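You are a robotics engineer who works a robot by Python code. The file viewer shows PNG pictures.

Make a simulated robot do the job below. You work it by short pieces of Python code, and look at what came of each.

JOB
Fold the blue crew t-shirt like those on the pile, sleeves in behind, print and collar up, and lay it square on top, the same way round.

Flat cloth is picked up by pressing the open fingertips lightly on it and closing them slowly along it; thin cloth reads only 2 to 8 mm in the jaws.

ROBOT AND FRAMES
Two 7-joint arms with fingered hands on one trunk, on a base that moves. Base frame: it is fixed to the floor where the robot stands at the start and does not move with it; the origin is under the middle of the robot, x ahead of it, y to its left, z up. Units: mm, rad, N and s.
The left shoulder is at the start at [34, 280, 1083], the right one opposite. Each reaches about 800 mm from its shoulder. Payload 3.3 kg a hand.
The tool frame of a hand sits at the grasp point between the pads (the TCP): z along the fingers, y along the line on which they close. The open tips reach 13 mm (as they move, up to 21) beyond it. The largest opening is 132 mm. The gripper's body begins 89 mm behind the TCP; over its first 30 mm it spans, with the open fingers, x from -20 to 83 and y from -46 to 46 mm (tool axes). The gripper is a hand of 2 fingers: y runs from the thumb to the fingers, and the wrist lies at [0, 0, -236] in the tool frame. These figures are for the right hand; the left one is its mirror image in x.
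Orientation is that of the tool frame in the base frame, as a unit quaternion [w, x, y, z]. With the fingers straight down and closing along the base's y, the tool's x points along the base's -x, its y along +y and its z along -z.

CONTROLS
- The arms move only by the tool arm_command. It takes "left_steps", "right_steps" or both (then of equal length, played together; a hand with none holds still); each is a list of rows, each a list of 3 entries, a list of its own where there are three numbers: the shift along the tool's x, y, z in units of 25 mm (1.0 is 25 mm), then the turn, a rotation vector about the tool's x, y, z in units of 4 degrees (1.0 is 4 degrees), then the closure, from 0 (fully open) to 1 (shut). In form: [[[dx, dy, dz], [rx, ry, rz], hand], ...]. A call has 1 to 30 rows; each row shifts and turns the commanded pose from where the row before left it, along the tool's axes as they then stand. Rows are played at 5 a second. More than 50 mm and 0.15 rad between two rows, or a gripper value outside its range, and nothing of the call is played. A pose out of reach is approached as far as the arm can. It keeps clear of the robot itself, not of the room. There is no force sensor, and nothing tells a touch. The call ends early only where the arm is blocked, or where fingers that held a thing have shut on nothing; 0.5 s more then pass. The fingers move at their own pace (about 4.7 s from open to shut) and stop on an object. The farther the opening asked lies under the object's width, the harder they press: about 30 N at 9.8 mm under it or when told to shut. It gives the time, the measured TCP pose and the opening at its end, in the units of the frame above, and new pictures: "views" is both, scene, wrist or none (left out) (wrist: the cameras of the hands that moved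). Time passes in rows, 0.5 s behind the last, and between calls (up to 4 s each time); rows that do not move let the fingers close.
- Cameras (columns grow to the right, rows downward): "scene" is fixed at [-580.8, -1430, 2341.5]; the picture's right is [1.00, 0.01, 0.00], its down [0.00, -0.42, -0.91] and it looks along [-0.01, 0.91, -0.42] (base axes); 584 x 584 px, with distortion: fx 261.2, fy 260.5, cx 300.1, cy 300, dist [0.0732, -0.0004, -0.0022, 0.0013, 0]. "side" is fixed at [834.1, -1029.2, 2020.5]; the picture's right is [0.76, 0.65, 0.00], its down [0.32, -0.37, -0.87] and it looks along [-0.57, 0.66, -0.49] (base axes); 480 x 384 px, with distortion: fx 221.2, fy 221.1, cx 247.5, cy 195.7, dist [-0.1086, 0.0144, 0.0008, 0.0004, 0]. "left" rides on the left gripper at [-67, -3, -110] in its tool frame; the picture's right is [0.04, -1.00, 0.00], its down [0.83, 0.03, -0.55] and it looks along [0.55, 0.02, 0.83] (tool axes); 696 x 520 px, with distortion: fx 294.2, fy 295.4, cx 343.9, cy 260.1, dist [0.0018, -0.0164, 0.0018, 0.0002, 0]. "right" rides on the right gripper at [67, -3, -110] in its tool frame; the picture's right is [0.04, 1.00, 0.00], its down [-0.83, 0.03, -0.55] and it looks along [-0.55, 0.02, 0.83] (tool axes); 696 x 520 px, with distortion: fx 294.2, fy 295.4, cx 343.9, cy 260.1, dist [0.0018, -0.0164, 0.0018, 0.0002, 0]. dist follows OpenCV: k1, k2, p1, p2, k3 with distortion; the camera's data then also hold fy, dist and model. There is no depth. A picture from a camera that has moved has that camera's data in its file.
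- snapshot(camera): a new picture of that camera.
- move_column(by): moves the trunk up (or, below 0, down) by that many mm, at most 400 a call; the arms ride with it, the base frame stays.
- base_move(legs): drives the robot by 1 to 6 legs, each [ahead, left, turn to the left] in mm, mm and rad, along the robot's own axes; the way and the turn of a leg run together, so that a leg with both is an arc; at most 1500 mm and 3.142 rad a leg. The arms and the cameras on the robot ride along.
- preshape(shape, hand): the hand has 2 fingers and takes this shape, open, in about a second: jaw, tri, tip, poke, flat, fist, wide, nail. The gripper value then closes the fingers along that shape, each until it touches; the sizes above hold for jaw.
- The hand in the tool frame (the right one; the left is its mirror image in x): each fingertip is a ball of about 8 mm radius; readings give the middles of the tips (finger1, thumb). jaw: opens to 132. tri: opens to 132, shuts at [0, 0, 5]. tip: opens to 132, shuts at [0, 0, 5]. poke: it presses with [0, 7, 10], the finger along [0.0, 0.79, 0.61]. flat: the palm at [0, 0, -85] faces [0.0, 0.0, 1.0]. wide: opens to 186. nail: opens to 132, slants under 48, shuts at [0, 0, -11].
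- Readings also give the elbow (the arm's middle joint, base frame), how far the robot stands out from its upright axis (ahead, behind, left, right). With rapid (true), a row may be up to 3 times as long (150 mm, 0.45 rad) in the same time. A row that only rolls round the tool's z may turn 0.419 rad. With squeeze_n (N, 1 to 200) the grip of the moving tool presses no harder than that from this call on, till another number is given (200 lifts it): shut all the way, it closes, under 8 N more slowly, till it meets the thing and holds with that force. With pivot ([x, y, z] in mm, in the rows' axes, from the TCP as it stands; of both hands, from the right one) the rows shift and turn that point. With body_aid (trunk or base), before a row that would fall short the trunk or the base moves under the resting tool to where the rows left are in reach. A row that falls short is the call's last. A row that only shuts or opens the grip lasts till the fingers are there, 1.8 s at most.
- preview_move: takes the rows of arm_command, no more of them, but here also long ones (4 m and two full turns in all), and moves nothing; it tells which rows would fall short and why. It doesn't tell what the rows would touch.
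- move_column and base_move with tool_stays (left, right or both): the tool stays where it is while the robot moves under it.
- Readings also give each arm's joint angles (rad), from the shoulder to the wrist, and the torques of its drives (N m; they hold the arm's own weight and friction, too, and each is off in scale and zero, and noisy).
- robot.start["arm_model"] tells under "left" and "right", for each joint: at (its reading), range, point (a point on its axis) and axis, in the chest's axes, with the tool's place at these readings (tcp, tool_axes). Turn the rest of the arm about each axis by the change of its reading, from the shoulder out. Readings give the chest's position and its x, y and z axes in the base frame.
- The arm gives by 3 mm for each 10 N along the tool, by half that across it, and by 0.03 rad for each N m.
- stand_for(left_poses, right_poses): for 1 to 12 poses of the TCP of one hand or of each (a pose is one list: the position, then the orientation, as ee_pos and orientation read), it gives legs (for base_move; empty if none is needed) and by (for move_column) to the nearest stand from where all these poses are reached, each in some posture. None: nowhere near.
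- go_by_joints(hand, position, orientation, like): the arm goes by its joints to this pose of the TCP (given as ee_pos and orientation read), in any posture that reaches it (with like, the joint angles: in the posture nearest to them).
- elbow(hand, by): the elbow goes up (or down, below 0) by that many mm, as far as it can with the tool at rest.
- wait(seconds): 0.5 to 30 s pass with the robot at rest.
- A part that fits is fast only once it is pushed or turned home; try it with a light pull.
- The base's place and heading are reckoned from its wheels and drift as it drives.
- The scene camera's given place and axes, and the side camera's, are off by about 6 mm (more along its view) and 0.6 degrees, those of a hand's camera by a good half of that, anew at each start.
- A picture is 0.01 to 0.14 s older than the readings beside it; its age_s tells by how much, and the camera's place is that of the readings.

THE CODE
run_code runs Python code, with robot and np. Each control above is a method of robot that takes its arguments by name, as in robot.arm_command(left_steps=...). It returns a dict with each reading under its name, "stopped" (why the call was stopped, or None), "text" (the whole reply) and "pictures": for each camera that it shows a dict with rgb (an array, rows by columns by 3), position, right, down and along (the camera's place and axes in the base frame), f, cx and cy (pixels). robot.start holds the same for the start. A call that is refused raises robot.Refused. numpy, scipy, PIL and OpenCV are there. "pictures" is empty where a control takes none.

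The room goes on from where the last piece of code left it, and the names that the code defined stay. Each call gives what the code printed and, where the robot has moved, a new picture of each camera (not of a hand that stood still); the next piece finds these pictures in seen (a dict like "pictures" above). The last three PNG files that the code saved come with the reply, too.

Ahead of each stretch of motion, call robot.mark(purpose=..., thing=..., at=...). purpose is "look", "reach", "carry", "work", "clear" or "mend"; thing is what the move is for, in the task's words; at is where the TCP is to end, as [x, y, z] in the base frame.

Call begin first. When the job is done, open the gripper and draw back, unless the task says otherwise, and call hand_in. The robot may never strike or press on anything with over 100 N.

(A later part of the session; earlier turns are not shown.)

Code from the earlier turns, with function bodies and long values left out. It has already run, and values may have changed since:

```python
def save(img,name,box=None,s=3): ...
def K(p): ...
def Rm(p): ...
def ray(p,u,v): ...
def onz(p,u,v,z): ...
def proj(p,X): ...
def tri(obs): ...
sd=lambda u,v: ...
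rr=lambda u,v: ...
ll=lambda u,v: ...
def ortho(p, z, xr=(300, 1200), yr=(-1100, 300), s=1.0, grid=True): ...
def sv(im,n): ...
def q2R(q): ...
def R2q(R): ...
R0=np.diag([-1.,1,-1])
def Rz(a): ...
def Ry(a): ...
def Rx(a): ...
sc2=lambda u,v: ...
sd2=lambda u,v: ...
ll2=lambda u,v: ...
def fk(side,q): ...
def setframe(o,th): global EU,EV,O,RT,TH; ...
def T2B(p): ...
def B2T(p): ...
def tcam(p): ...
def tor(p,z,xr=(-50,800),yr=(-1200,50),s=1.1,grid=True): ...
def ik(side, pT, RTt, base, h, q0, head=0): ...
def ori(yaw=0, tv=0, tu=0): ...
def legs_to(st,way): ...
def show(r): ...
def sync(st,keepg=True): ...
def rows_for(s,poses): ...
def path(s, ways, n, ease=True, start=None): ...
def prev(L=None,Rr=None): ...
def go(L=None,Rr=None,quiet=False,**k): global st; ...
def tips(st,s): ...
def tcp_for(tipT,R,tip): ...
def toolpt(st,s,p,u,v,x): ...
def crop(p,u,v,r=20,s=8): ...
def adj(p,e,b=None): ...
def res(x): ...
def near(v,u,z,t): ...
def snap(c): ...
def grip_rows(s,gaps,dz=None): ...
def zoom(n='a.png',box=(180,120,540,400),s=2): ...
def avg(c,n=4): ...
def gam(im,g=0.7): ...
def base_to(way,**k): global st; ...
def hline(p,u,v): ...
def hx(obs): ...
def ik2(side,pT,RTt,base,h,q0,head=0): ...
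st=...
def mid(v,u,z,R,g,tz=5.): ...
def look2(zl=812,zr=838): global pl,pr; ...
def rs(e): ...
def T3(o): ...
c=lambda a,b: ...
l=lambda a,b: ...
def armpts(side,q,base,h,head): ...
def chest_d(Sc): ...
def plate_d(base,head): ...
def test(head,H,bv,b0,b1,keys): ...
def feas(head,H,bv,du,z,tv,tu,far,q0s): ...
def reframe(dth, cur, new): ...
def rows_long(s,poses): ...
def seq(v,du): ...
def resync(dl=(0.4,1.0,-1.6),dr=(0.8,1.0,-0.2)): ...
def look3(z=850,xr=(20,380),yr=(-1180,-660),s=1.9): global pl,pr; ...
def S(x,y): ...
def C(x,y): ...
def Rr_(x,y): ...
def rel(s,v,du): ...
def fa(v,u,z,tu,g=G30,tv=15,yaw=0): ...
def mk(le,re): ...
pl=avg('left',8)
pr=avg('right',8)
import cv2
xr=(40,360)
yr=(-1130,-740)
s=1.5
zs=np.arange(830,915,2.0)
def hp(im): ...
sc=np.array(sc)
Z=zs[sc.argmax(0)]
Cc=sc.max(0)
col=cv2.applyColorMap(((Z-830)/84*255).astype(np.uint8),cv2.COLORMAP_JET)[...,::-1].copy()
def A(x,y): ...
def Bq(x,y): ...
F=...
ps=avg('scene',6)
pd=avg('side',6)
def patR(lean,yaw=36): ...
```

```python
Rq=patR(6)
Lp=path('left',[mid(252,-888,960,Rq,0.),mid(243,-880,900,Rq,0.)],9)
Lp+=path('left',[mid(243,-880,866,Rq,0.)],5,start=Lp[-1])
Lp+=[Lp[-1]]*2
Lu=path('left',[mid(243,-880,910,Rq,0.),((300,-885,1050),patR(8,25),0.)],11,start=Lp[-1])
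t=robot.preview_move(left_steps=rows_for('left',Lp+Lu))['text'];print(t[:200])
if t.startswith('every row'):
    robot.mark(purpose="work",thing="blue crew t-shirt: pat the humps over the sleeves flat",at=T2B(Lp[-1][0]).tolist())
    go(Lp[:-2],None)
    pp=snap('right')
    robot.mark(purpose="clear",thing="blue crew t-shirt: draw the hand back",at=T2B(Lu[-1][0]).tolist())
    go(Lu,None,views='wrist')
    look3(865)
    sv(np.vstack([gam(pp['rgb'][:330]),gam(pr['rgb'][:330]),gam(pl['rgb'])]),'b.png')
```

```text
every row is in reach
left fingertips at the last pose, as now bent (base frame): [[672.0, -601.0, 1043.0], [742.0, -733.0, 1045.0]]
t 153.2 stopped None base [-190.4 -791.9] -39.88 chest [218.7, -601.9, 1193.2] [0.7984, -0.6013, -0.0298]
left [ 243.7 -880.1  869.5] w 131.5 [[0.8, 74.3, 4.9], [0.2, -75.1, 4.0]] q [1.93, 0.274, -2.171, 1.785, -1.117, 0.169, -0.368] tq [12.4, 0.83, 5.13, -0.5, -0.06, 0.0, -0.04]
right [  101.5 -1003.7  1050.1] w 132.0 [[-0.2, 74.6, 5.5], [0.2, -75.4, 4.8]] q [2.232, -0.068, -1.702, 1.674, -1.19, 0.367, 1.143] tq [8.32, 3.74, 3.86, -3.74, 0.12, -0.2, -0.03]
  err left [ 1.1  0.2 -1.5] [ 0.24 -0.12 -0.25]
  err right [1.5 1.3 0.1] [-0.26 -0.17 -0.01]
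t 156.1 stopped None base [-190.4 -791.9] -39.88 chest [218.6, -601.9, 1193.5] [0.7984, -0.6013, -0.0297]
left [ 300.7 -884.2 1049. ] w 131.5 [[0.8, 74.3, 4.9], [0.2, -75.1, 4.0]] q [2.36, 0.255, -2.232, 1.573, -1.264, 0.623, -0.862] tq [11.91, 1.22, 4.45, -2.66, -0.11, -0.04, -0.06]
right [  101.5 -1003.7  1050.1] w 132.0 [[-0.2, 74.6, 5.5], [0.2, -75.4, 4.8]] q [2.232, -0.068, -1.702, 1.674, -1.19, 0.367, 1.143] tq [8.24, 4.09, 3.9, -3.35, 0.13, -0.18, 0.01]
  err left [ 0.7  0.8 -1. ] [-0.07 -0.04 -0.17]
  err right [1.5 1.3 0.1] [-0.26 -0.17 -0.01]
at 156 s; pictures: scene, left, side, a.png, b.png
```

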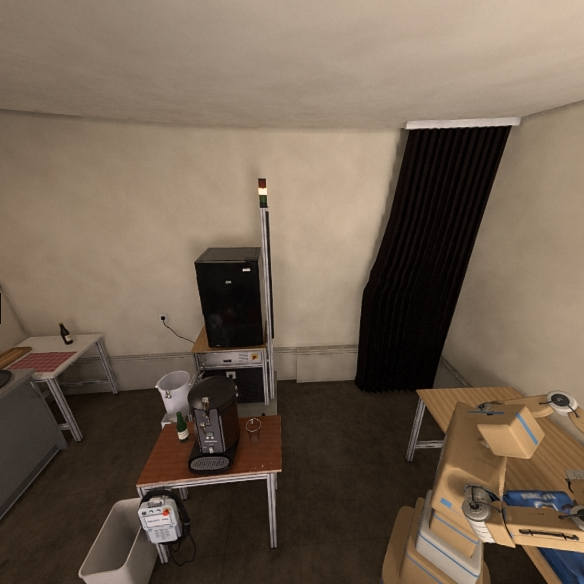

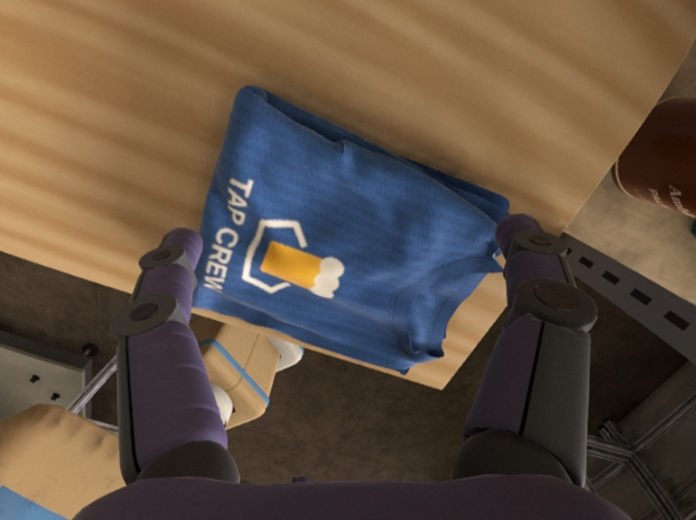

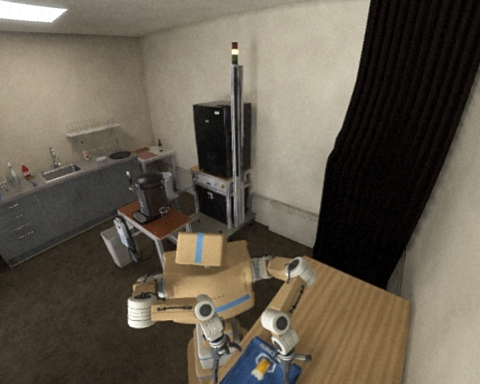

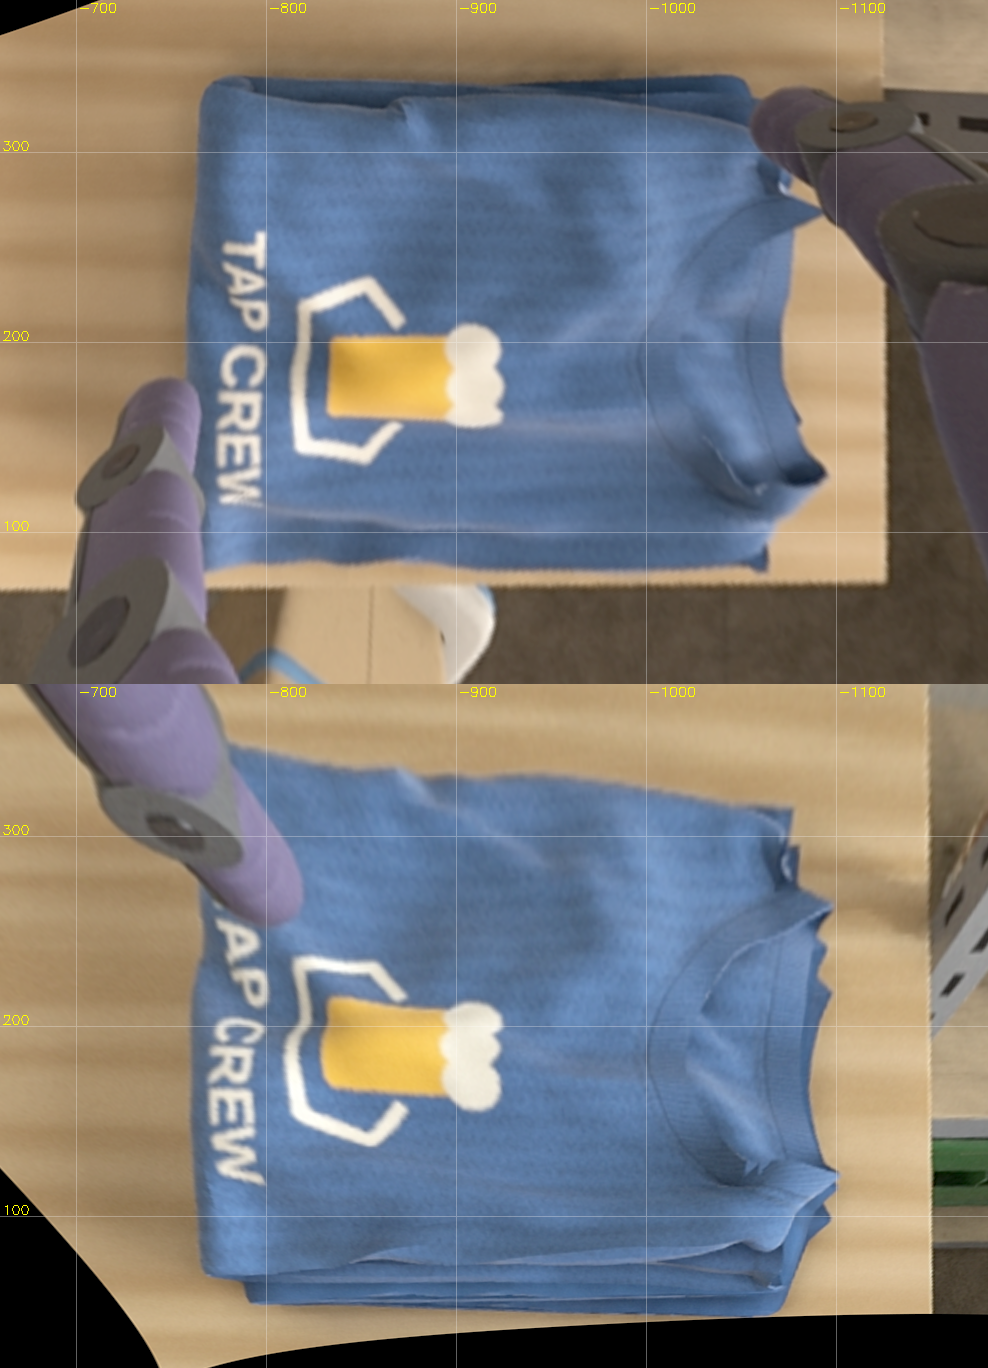

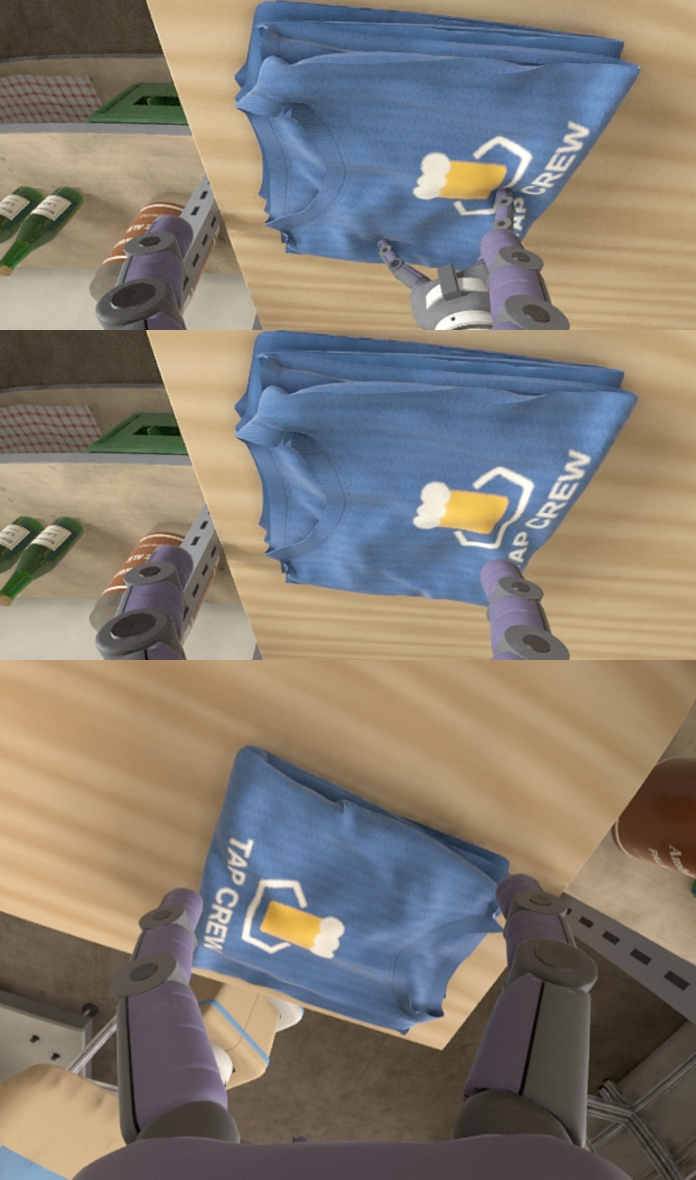

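```python
pl=avg('left',6);pr=avg('right',6)
def Ltab(v,u,z=865):
    return T2B(np.array([v,u,z],float))
def from_ortho(a,b,z=865):
    # rays through ortho points of both hand cameras
    O=[np.array(pl['position']),np.array(pr['position'])];P=[Ltab(*a,z),Ltab(*b,z)]
    M=np.zeros((3,3));r=np.zeros(3)
    for o,p in zip(O,P):
        d=(p-o)/np.linalg.norm(p-o);N=np.eye(3)-np.outer(d,d);M+=N;r+=N@o
    return B2T(np.linalg.solve(M,r)).round()
for k,a,b in [('shield far',(222,-817),(236,-816)),('mug bottom far',(202,-834),(215,-834)),('shield near',(143,-816),(153,-813)),('text A',(238,-797),(250,-796))]:
    print(k,from_ortho(a,b))
ps=avg('scene',4);pd=avg('side',4)
s0=robot.start['pictures']
sv(np.hstack([gam(s0['scene']['rgb']),gam(ps['rgb'])]),'a.png')
sv(np.hstack([gam(s0['side']['rgb']),gam(pd['rgb'])]),'b.png')
sv(gam(tor(pl,866,(30,370),(-1140,-720),2.6)),'c.png')
show(st)
```

```text
shield far [ 227. -821.  875.]
mug bottom far [ 208. -837.  874.]
shield near [ 149. -818.  873.]
text A [ 242. -801.  874.]
t 156.1 stopped None base [-190.4 -791.9] -39.88 chest [218.6, -601.9, 1193.5] [0.7984, -0.6013, -0.0297]
left [ 300.7 -884.2 1049. ] w 131.5 [[0.8, 74.3, 4.9], [0.2, -75.1, 4.0]] q [2.36, 0.255, -2.232, 1.573, -1.264, 0.623, -0.862] tq [11.91, 1.22, 4.45, -2.66, -0.11, -0.04, -0.06]
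right [  101.5 -1003.7  1050.1] w 132.0 [[-0.2, 74.6, 5.5], [0.2, -75.4, 4.8]] q [2.232, -0.068, -1.702, 1.674, -1.19, 0.367, 1.143] tq [8.24, 4.09, 3.9, -3.35, 0.13, -0.18, 0.01]
at 156 s; pictures: a.png, b.png, c.png
```

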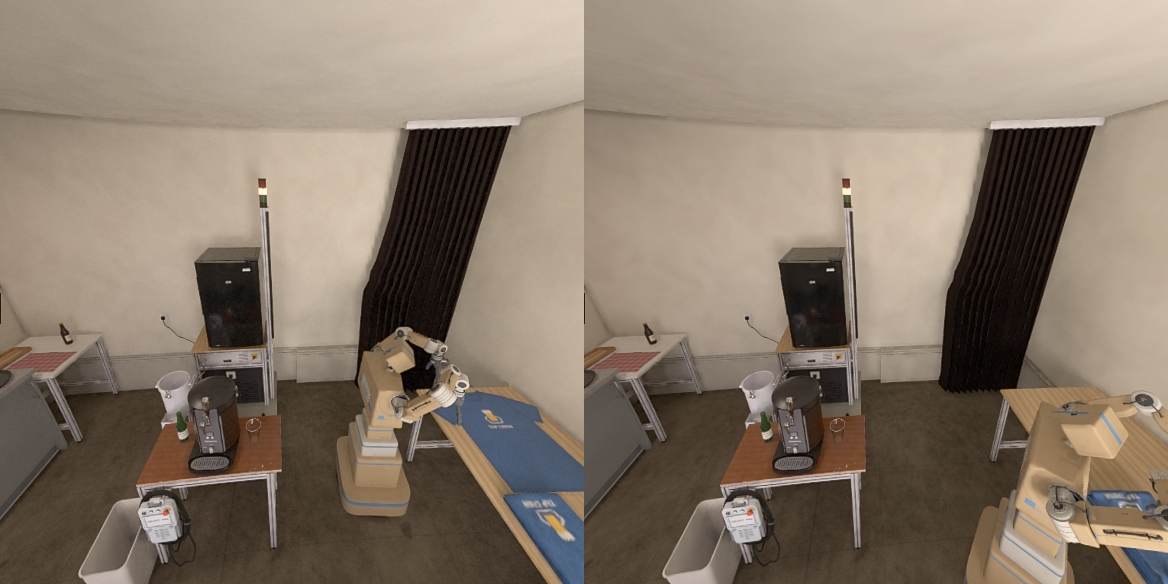

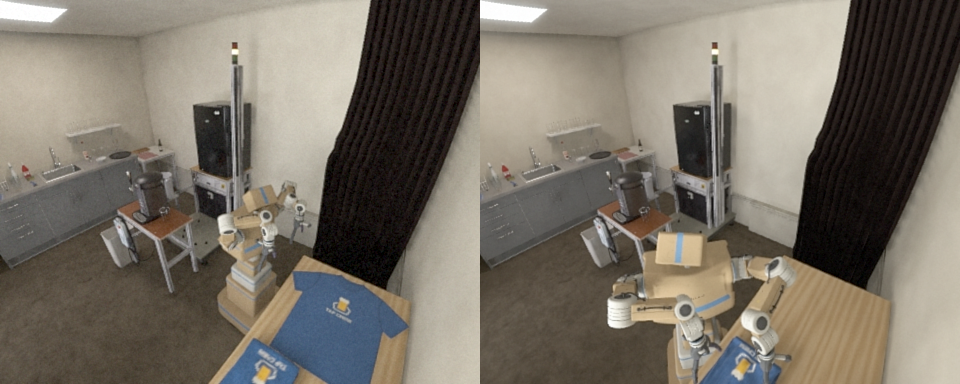

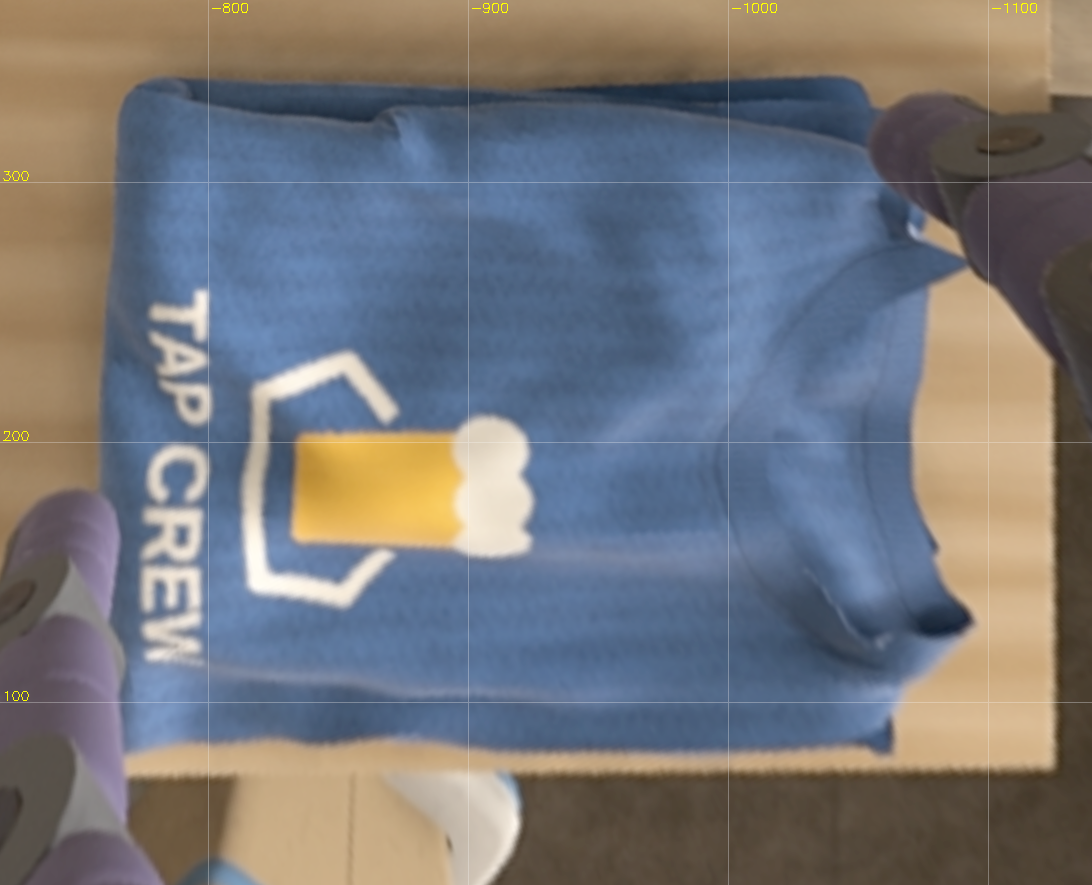

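Request:
hand_in()

```text
Handed in.
```

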